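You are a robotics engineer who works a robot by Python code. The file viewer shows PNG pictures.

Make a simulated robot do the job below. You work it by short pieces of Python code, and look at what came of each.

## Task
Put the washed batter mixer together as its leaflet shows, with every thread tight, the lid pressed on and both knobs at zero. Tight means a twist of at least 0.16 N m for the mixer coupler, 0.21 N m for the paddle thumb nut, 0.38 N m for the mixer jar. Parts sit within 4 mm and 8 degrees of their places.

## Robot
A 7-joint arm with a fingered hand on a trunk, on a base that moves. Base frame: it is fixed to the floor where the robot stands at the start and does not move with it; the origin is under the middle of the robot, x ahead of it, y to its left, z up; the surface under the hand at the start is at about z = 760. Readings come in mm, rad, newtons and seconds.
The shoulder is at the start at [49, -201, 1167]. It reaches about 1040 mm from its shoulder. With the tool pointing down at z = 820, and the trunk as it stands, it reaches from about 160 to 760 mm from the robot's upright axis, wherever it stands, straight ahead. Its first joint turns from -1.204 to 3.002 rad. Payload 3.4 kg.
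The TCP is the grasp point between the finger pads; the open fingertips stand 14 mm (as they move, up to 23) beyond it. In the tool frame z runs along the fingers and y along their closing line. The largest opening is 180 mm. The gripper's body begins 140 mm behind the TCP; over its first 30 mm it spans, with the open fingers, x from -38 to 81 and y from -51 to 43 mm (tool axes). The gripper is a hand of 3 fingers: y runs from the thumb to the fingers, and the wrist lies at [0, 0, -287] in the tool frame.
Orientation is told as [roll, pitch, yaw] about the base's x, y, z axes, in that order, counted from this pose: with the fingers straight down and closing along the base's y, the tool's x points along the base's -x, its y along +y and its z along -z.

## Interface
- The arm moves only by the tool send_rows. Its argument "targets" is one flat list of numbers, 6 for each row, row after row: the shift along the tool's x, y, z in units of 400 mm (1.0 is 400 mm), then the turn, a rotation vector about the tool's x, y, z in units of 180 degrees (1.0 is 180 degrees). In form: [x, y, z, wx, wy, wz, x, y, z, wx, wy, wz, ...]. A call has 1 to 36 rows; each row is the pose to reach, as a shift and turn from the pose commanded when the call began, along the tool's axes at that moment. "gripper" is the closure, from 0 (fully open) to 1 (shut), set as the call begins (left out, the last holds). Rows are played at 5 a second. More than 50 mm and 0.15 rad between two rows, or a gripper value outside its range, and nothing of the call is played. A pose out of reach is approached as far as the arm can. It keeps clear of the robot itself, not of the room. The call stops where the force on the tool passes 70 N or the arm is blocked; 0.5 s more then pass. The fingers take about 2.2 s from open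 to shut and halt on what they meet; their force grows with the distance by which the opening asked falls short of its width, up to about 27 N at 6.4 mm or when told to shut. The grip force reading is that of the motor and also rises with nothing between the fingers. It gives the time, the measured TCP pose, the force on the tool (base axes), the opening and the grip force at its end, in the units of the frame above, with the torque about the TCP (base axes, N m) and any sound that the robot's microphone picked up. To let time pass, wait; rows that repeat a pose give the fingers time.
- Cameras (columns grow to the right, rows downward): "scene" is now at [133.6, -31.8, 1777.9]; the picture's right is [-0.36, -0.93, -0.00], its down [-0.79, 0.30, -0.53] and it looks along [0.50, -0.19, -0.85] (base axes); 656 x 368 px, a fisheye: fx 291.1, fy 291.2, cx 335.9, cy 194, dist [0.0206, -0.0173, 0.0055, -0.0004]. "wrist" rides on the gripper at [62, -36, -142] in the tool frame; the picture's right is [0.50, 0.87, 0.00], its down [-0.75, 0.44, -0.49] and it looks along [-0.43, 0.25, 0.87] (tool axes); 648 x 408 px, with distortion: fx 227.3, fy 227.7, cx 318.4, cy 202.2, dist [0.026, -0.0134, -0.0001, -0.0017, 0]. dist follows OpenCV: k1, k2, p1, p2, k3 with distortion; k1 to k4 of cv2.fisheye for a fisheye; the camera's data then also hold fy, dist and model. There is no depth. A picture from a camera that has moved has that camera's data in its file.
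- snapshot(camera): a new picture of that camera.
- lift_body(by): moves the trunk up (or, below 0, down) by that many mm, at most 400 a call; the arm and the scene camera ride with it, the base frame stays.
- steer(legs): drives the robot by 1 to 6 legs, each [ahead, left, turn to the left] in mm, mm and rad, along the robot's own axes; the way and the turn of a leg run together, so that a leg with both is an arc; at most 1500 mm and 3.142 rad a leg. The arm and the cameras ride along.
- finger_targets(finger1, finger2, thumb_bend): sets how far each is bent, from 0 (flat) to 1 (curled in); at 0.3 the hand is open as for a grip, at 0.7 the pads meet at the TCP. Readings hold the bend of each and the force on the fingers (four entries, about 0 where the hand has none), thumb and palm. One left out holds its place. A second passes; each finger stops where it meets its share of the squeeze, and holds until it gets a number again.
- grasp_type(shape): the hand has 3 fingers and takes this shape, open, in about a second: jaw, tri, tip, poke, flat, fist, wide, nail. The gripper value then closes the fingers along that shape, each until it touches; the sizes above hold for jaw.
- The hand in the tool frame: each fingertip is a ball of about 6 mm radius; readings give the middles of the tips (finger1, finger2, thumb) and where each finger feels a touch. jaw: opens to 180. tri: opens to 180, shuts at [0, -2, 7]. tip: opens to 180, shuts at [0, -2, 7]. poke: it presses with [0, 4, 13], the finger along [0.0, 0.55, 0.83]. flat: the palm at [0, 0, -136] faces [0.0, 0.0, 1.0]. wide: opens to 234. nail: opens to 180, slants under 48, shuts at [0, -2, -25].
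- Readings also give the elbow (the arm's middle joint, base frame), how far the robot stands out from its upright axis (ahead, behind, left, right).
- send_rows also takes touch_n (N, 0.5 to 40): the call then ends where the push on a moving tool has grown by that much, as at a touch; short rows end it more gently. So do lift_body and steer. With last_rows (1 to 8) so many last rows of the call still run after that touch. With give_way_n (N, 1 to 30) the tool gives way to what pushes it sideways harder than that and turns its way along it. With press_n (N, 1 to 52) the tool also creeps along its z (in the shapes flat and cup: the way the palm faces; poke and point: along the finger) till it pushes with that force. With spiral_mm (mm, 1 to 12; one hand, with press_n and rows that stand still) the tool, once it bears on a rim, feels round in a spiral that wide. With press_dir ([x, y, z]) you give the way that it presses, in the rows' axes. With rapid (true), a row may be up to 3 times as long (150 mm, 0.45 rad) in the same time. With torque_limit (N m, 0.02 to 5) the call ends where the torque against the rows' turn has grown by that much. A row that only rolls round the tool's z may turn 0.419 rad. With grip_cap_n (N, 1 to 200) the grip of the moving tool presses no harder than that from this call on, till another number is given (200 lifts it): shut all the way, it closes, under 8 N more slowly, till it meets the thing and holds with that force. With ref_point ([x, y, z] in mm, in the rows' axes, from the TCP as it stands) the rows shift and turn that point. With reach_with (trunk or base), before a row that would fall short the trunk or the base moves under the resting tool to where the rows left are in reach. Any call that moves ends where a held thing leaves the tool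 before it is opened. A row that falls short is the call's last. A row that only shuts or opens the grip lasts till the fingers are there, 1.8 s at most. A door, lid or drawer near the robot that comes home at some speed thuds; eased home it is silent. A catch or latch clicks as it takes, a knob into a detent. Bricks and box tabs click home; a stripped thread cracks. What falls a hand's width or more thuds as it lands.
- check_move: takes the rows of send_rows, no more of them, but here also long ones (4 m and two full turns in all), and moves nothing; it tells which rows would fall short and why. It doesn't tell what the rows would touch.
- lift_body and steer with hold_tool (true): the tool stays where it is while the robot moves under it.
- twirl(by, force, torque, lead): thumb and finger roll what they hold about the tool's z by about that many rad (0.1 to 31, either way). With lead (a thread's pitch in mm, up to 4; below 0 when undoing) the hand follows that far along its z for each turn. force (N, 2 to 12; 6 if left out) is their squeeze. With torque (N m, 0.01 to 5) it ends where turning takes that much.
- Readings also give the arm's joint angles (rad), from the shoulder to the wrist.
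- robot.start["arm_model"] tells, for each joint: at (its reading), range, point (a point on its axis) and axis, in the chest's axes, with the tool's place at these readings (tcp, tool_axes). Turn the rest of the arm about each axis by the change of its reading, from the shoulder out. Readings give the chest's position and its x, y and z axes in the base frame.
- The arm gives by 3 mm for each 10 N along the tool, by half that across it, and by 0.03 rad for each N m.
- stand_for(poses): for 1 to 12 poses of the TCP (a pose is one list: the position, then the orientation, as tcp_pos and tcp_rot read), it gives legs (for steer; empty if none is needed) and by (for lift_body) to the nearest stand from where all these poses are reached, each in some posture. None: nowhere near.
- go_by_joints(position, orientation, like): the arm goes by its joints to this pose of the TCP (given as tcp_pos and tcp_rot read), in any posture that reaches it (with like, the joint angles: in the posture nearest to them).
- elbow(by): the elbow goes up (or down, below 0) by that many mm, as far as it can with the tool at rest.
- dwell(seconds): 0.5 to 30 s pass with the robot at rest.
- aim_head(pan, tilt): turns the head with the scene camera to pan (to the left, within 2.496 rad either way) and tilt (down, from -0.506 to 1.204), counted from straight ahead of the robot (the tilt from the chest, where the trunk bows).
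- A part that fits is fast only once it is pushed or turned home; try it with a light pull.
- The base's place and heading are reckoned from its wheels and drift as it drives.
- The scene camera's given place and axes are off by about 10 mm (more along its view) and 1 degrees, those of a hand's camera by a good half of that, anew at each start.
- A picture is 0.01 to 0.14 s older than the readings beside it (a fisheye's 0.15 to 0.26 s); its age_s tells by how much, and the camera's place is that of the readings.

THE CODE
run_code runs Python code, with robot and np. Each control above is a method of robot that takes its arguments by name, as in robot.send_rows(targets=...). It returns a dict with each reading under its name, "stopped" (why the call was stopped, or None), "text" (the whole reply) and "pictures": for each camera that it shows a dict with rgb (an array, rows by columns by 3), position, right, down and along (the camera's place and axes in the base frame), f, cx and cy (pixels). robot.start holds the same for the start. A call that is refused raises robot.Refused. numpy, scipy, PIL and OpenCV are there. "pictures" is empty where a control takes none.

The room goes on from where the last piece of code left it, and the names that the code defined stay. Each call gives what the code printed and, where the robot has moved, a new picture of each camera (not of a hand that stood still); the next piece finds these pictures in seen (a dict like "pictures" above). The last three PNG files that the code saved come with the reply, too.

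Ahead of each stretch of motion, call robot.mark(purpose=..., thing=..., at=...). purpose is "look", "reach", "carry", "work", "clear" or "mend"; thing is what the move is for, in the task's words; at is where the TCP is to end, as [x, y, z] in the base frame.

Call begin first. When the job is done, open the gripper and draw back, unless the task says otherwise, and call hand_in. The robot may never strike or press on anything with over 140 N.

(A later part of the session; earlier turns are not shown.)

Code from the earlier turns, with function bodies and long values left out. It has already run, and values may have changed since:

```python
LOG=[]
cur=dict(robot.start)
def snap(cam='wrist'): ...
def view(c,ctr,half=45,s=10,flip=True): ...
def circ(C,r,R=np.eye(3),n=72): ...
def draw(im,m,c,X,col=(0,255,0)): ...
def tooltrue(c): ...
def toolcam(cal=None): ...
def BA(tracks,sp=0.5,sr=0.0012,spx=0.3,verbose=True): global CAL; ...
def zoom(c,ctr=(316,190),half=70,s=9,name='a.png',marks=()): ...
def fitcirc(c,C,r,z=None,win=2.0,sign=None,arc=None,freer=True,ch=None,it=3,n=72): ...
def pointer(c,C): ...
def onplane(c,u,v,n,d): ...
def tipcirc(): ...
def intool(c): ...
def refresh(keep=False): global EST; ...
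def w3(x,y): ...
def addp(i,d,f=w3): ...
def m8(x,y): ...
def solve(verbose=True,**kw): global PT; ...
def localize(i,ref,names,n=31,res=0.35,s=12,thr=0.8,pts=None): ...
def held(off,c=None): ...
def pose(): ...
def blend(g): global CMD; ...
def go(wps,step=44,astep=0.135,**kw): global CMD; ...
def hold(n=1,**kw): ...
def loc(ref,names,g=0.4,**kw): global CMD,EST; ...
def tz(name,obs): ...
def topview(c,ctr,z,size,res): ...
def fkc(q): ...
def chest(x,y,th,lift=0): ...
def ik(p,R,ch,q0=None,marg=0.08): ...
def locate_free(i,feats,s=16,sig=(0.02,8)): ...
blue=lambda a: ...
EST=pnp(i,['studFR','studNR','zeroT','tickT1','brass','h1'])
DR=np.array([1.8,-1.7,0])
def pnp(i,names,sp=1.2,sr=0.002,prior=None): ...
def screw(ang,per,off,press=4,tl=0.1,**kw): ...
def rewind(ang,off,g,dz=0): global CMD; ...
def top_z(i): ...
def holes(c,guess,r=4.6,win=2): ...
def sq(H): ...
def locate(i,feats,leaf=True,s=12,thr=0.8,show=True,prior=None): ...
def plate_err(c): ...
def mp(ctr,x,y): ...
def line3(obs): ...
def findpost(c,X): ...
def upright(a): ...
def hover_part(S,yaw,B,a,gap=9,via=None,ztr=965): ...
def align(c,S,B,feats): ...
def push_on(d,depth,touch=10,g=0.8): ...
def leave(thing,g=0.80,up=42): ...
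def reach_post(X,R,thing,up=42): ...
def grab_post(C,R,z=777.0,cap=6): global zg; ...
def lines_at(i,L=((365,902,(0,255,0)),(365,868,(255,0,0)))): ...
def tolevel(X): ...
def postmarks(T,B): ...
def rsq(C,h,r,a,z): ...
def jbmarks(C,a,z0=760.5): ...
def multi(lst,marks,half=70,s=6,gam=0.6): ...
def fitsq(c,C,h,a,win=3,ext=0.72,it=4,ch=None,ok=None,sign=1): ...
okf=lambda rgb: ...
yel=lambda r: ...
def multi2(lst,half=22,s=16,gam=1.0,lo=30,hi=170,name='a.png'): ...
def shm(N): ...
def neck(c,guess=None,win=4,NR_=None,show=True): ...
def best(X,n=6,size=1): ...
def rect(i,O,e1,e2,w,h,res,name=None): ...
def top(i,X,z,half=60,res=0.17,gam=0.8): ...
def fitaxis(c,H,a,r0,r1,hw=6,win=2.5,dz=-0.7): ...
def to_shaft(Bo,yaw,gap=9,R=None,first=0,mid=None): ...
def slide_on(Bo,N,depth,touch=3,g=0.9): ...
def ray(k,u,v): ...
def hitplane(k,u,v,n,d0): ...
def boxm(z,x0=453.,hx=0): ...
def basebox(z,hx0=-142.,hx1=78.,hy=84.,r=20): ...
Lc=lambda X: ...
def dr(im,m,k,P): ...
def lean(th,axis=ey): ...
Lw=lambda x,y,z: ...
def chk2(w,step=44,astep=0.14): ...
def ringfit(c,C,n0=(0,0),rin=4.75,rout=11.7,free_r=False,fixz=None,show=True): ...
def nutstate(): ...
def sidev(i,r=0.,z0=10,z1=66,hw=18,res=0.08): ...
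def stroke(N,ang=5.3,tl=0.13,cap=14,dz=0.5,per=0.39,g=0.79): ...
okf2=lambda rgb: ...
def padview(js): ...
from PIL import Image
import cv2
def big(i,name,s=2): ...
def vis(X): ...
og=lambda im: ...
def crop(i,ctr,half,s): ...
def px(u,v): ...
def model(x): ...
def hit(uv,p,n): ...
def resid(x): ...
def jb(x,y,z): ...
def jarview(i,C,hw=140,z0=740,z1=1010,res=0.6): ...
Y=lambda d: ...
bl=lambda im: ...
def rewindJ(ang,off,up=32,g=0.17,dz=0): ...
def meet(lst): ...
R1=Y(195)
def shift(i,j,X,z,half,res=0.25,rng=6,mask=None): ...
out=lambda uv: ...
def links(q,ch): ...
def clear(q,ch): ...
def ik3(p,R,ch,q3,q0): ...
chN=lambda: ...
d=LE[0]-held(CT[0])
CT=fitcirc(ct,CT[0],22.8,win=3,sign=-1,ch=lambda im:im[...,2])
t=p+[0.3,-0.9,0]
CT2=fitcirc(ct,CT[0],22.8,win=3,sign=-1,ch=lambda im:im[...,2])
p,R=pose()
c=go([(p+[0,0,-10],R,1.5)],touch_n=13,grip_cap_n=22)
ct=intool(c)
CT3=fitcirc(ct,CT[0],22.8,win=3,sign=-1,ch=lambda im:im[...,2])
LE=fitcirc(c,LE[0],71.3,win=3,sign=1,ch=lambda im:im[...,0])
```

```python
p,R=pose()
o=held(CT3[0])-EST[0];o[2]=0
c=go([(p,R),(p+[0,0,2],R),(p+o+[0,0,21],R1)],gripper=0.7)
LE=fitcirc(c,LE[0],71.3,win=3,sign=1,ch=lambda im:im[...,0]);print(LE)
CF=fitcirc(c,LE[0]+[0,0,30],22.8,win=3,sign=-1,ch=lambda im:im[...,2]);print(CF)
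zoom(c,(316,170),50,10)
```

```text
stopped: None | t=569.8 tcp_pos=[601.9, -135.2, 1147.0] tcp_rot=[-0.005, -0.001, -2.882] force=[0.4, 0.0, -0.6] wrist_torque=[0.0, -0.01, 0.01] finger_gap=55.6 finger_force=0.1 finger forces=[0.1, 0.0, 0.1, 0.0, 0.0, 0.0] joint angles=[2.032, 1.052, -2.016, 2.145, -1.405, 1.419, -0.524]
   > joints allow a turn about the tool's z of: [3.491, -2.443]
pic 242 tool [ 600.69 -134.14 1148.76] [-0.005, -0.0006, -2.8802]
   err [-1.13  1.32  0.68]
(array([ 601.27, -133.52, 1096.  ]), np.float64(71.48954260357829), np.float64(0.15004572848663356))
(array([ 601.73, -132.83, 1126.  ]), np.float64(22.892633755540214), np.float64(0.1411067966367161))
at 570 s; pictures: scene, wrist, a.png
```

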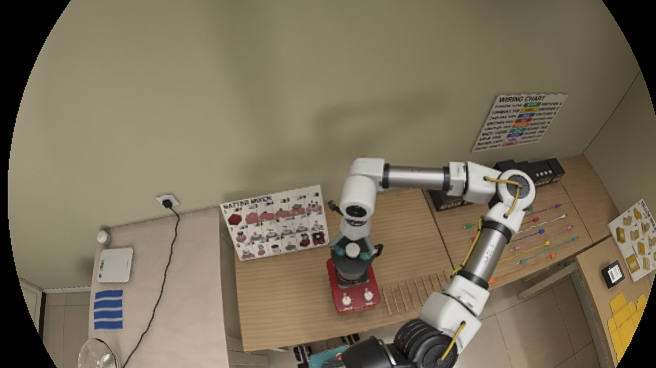

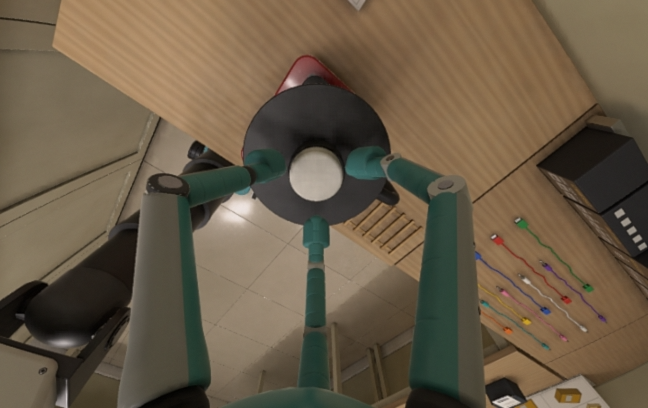

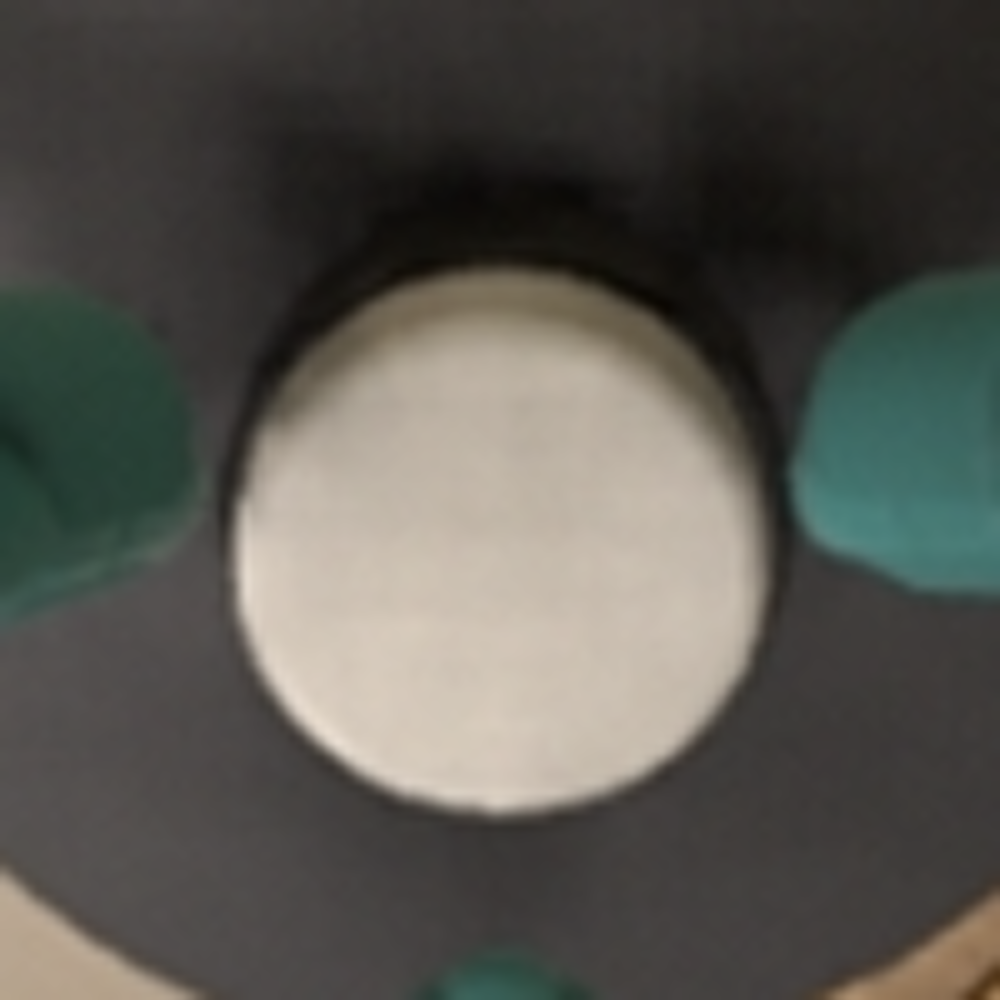

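```python
robot.mark(purpose='work',thing='cap',at=[601.5,-133.5,1140])
p,R=pose()
d=LE[0]-EST[0];d[2]=0
t=p+d
c=go([(t,R1),(t,R1),(t+[0,0,-1],R1),(t+[0,0,-20],R1,2)],touch_n=20,gripper=0.92)
print(cur.get('touch'))
LE2=fitcirc(c,LE[0],71.3,win=3,sign=1,ch=lambda im:im[...,0]);print(LE2)
```

```text
stopped: stopped in row 11: the force on the tool changed by as much as was asked; the commanded pose now lies on the row's line, as far along as the tool got | t=572.6 tcp_pos=[601.9, -134.4, 1143.5] tcp_rot=[-0.009, 0.002, -2.882] force=[0.1, 0.8, 6.6] wrist_torque=[0.05, 0.01, -0.01] finger_gap=13.7 finger_force=0.0 finger forces=[1.3, 1.3, 0.0, 0.0, 3.2, 0.0] joint angles=[2.014, 1.052, -2.009, 2.14, -1.415, 1.412, -0.525]
   > touch: [[11.6, 9.6, 14.3], [-10.6, 7.7, 14.8], [-0.9, -16.6, 15.1]]
   > joints allow a turn about the tool's z of: [3.491, -2.443]
   > heard: snap
   > stopped in row 11: the force on the tool changed by as much as was asked; the commanded pose now lies on the row's line, as far along as the tool got
pic 243 tool [ 603.03 -131.22 1143.82] [-0.0085, 0.0029, -2.8805]
   err [ 1.03  3.15 15.5 ]
[[11.6, 9.6, 14.3], [-10.6, 7.7, 14.8], [-0.9, -16.6, 15.1]]
(array([ 602.5 , -132.36, 1096.  ]), np.float64(71.32223419543492), np.float64(0.14517667713274773))
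at 573 s; pictures: scene, wrist
```

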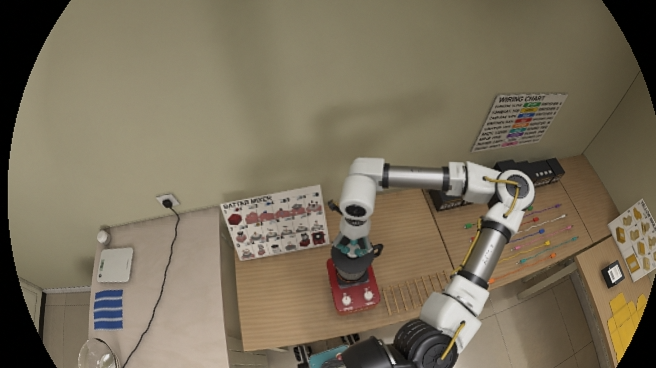

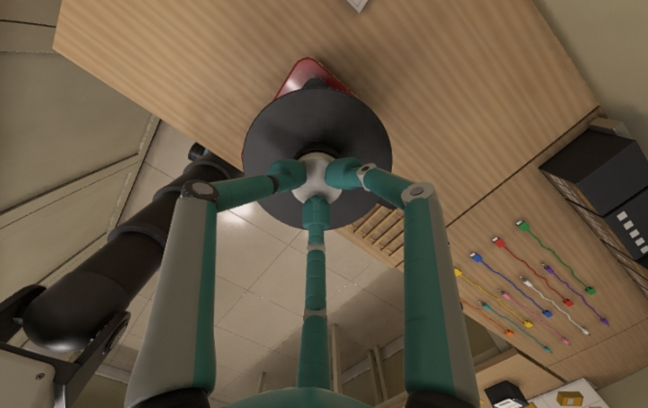

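```python
robot.mark(purpose='clear',thing='mixer',at=[620,-370,1170])
p,R=pose()
c=go([(p+[0,0,16],R1),(p+[0,-6,42],R1)])
w=[(np.array([605,-200,1200.]),Y(170)),(np.array([612,-300,1195.]),Y(135)),(np.array([620,-370,1170.]),Y(112))]
print(chk2(w)['text'])
c=go(w,gripper=0.0)
s=snap('scene')
big(len(LOG)-2,'a.png');Image.fromarray(crop(len(LOG)-1,(352,275),55,9)).save('b.png')
```

```text
stopped: None | t=573.6 tcp_pos=[602.2, -140.5, 1183.3] tcp_rot=[-0.003, -0.003, -2.882] force=[-0.6, -0.3, 0.4] wrist_torque=[0.02, -0.01, -0.01] finger_gap=14.4 finger_force=0.0 finger forces=[0.0, 0.0, 0.1, 0.0, 0.1, 0.0] joint angles=[2.072, 1.072, -1.958, 2.131, -1.346, 1.499, -0.548]
   > joints allow a turn about the tool's z of: [3.665, -2.443]
pic 244 tool [ 603.57 -139.61 1183.8 ] [-0.0018, -0.001, -2.8799]
   err [ 0.54 -2.39 -2.03]
every row is in reach
every row is in reach
fingertips at the last pose, as now bent (base frame): [[616.0, -386.0, 1161.0], [607.0, -363.0, 1162.0], [630.0, -367.0, 1162.0]]
stopped: None | t=576.5 tcp_pos=[620.2, -372.2, 1168.4] tcp_rot=[0.003, 0.002, 1.949] force=[0.2, -0.5, 0.4] wrist_torque=[0.0, -0.03, -0.01] finger_gap=179.0 finger_force=0.1 finger forces=[0.0, 0.0, 0.1, 0.0, 0.0, 0.0] joint angles=[2.135, 1.688, -1.922, 2.04, -1.541, 1.789, 0.265]
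   > joints allow a turn about the tool's z of: [2.618, -3.142]
pic 245 tool [ 619.22 -371.36 1168.67] [0.0018, 0.003, 1.9501]
   err [-0.78 -1.36 -1.33]
pic 246 scene
at 576 s; pictures: scene, wrist, a.png, b.png
```

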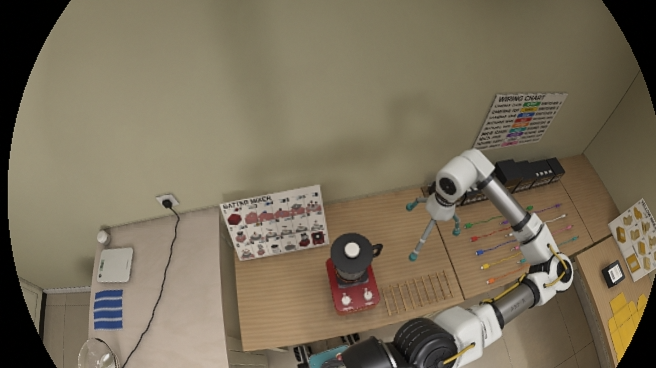

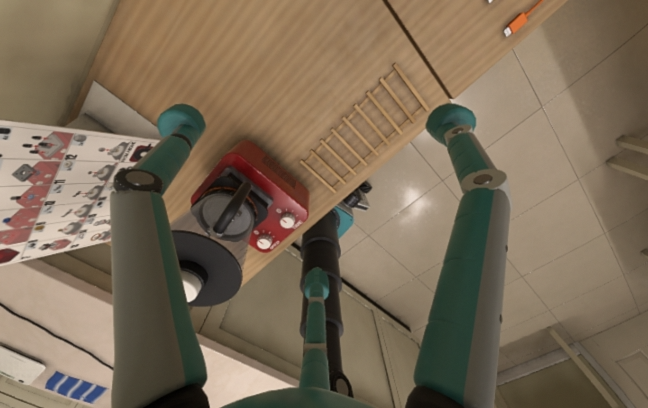

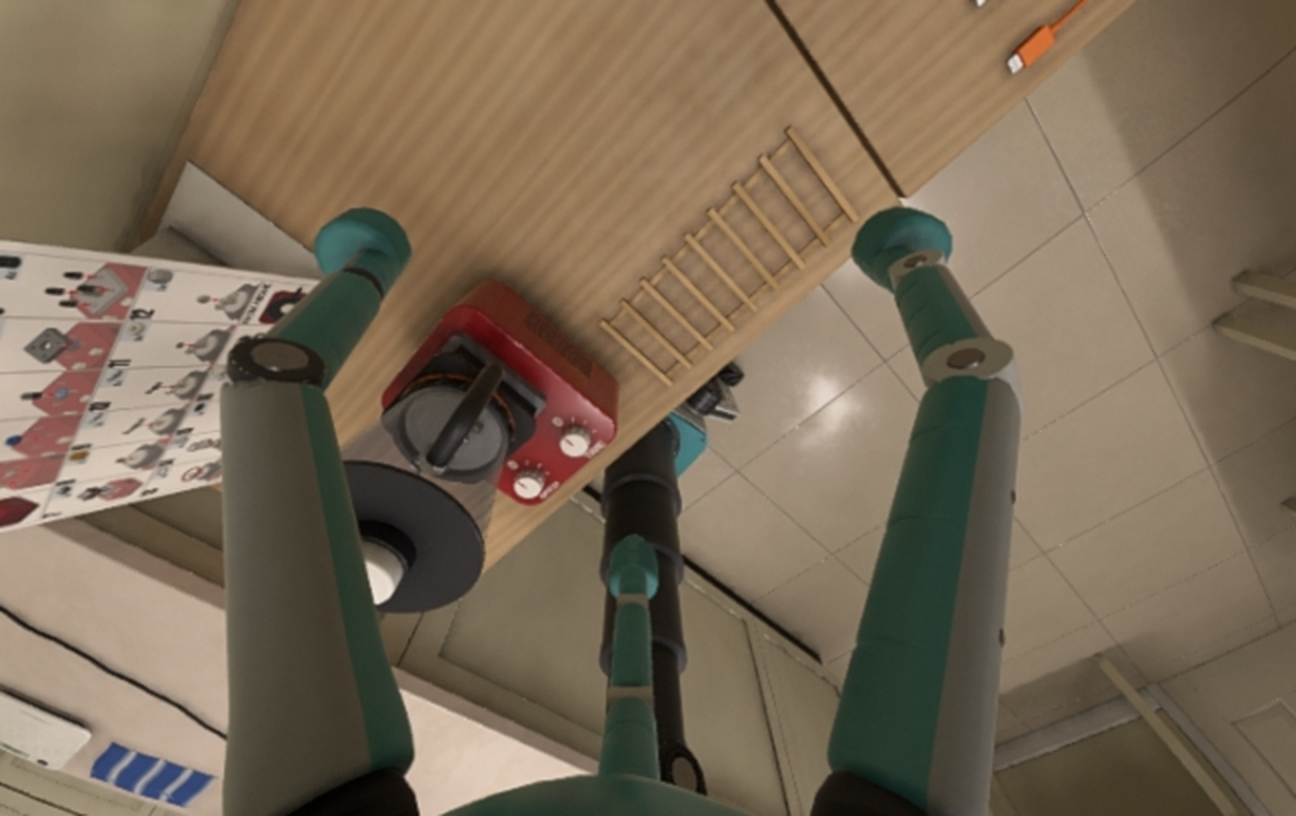

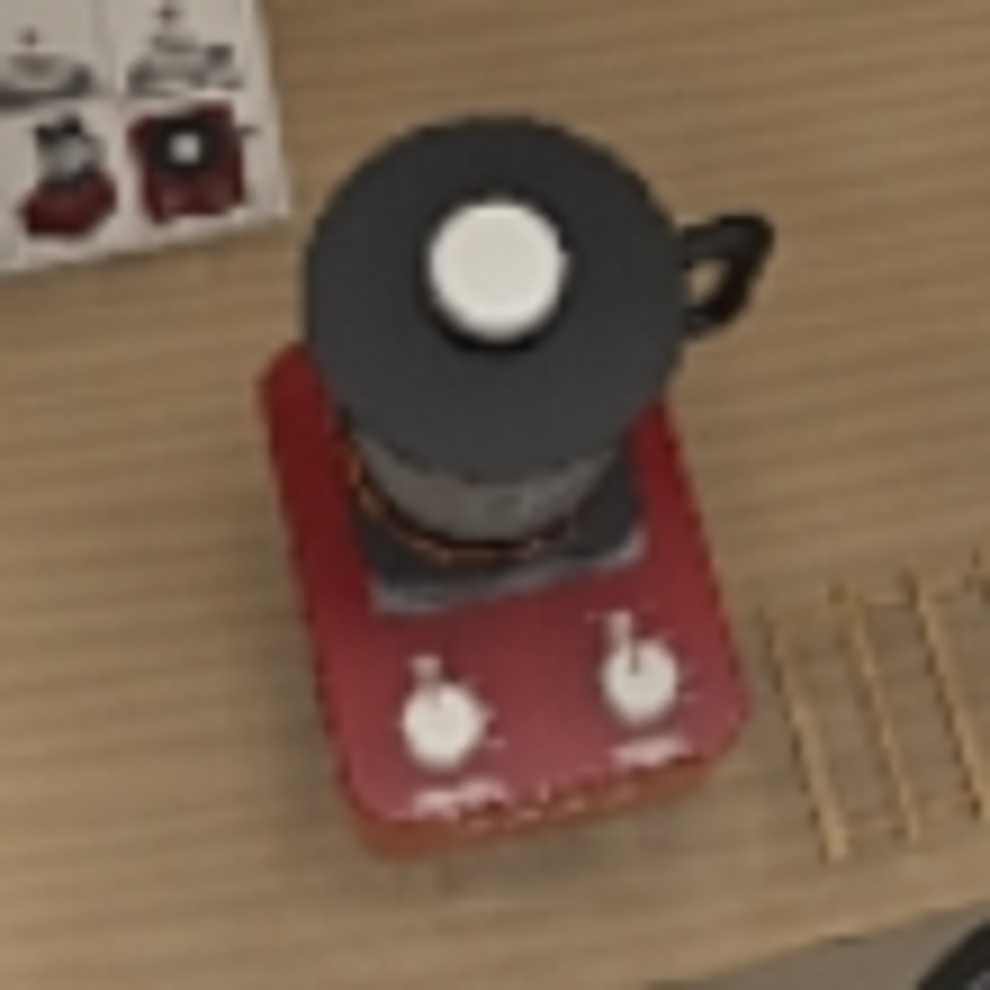

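```python
ims=[]
for i in (205,236,245):
    row=[]
    for K in ((486.1,-104.6),(497,-188)):
        X=np.array([K[0],K[1],904.8])+DR
        r=top(i,X,904.8,half=30,res=0.2).copy();n=r.shape[0]
        cv2.line(r,(n//2+60,n//2),(int(n/2+60-140*np.sin(np.radians(7.3))),int(n/2-140*np.cos(np.radians(7.3)))),(0,0,255),1)
        cv2.putText(r,str(i),(5,20),0,0.7,(255,255,255),2);row.append(r)
    ims.append(np.hstack(row))
Image.fromarray(np.vstack(ims)).save('a.png')
Image.fromarray(np.hstack([jarview(245,np.array([603,-133.5,0.]),hw=120,z0=760,z1=1200,res=0.45),jarview(234,np.array([603,-133.5,0.]),hw=120,z0=760,z1=1200,res=0.45)])).save('b.png')
a=Image.fromarray(LOG[1]['rgb']).resize((1312,736));b=Image.fromarray(LOG[246]['rgb']).resize((1312,736))
Image.fromarray(np.vstack([np.array(a),np.array(b)])).save('c.png')
```

```text
at 576 s; pictures: a.png, b.png, c.png
```

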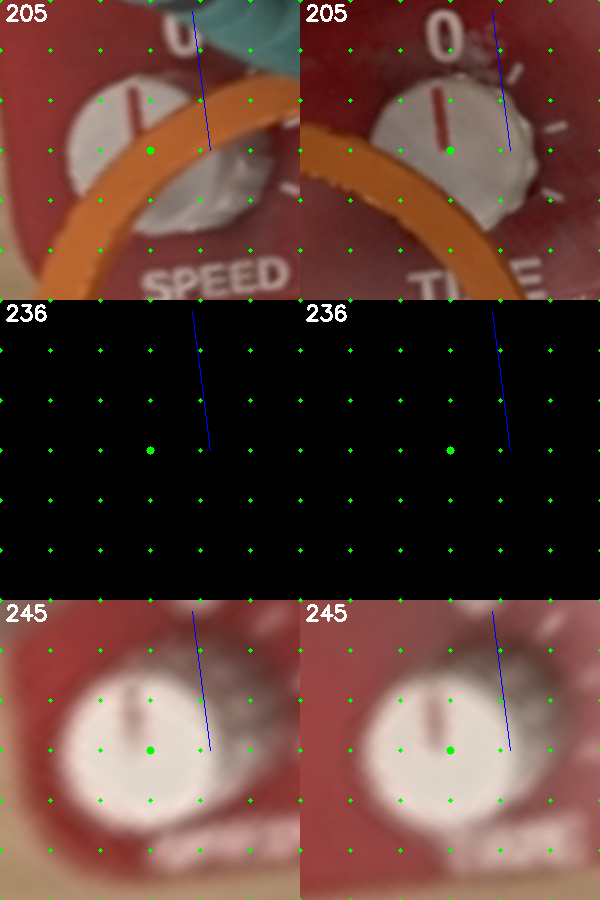

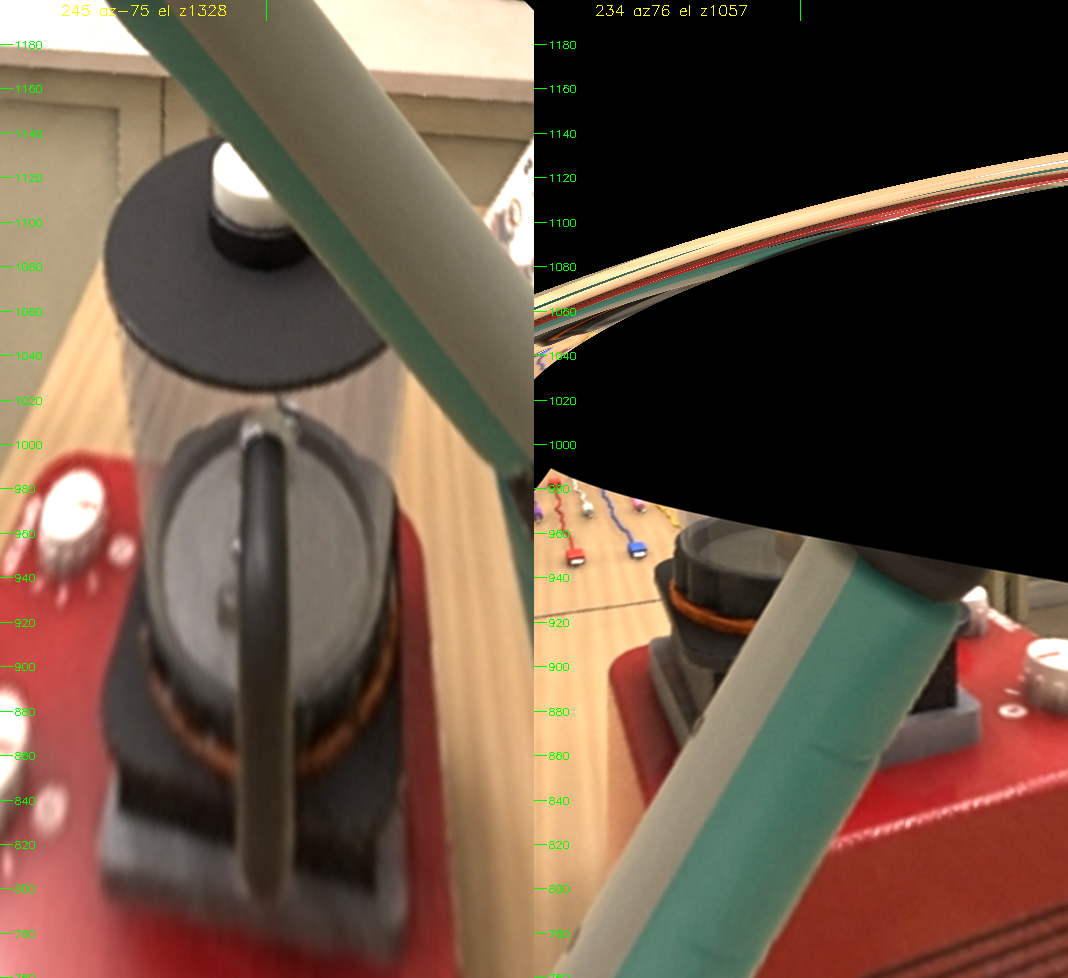

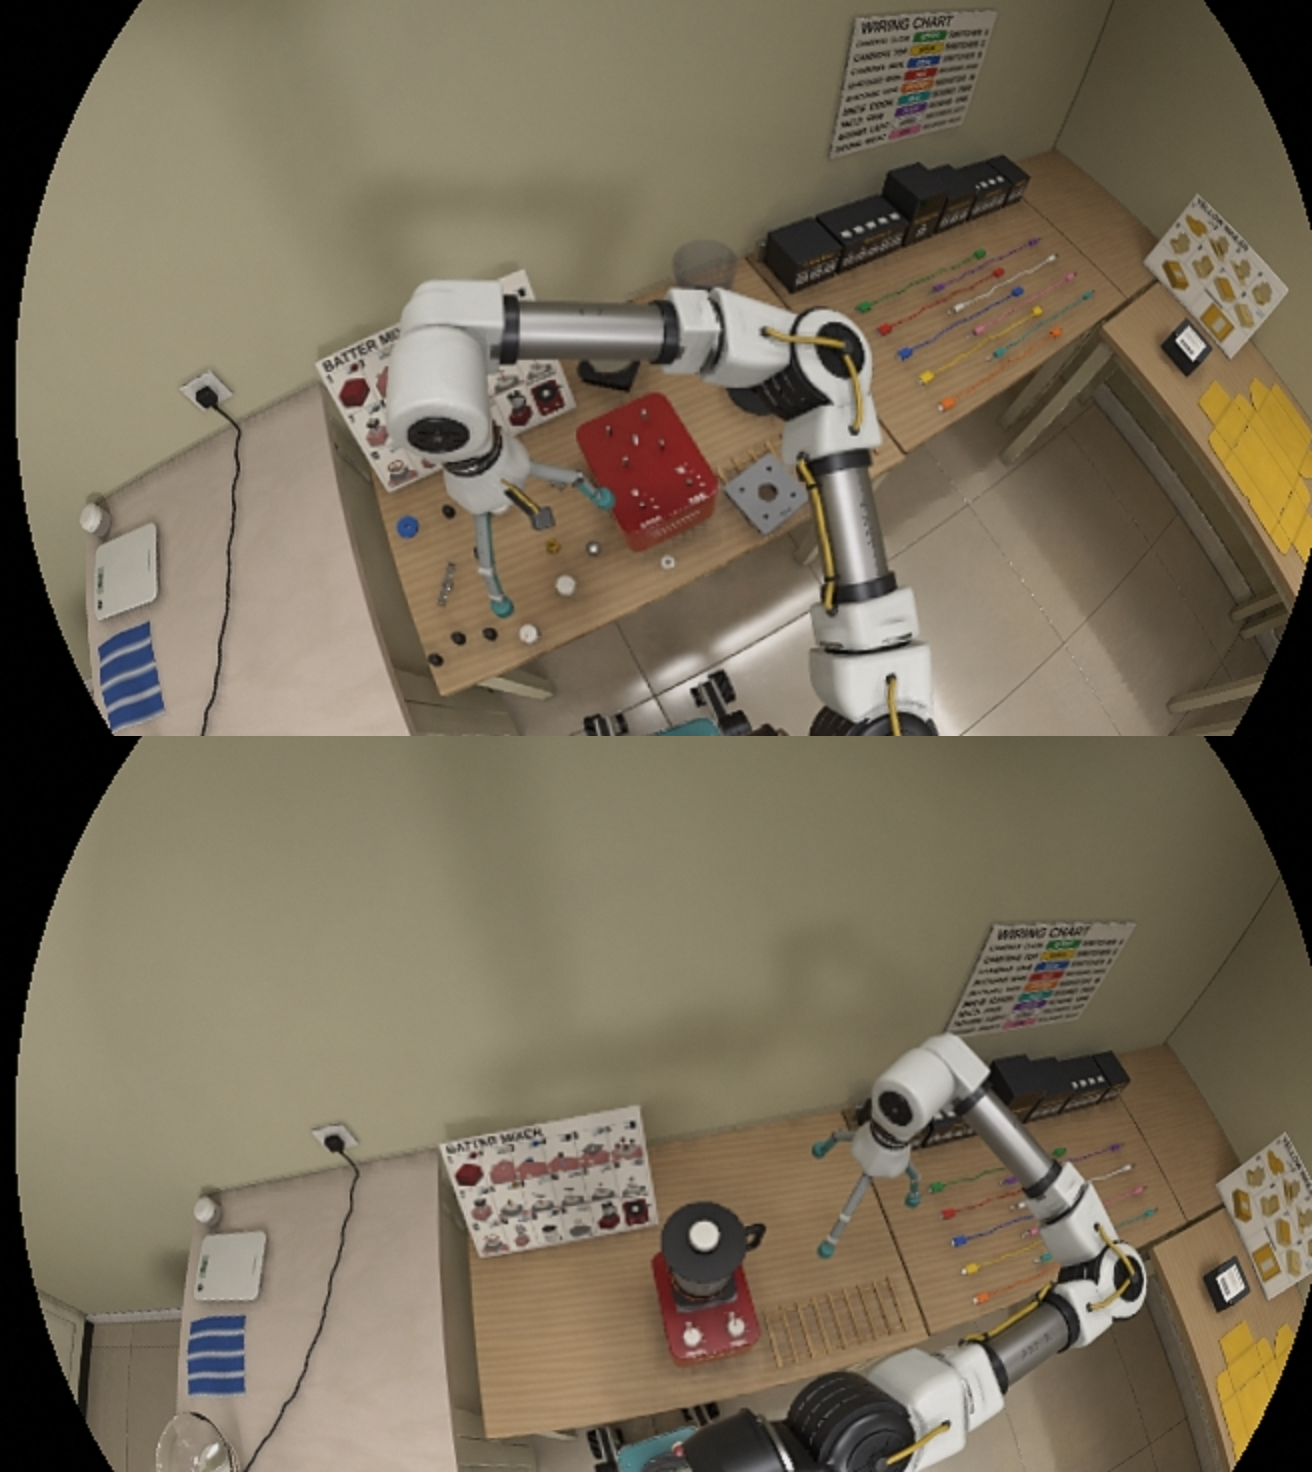

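Request:
hand_in()

```text
Handed in.
```

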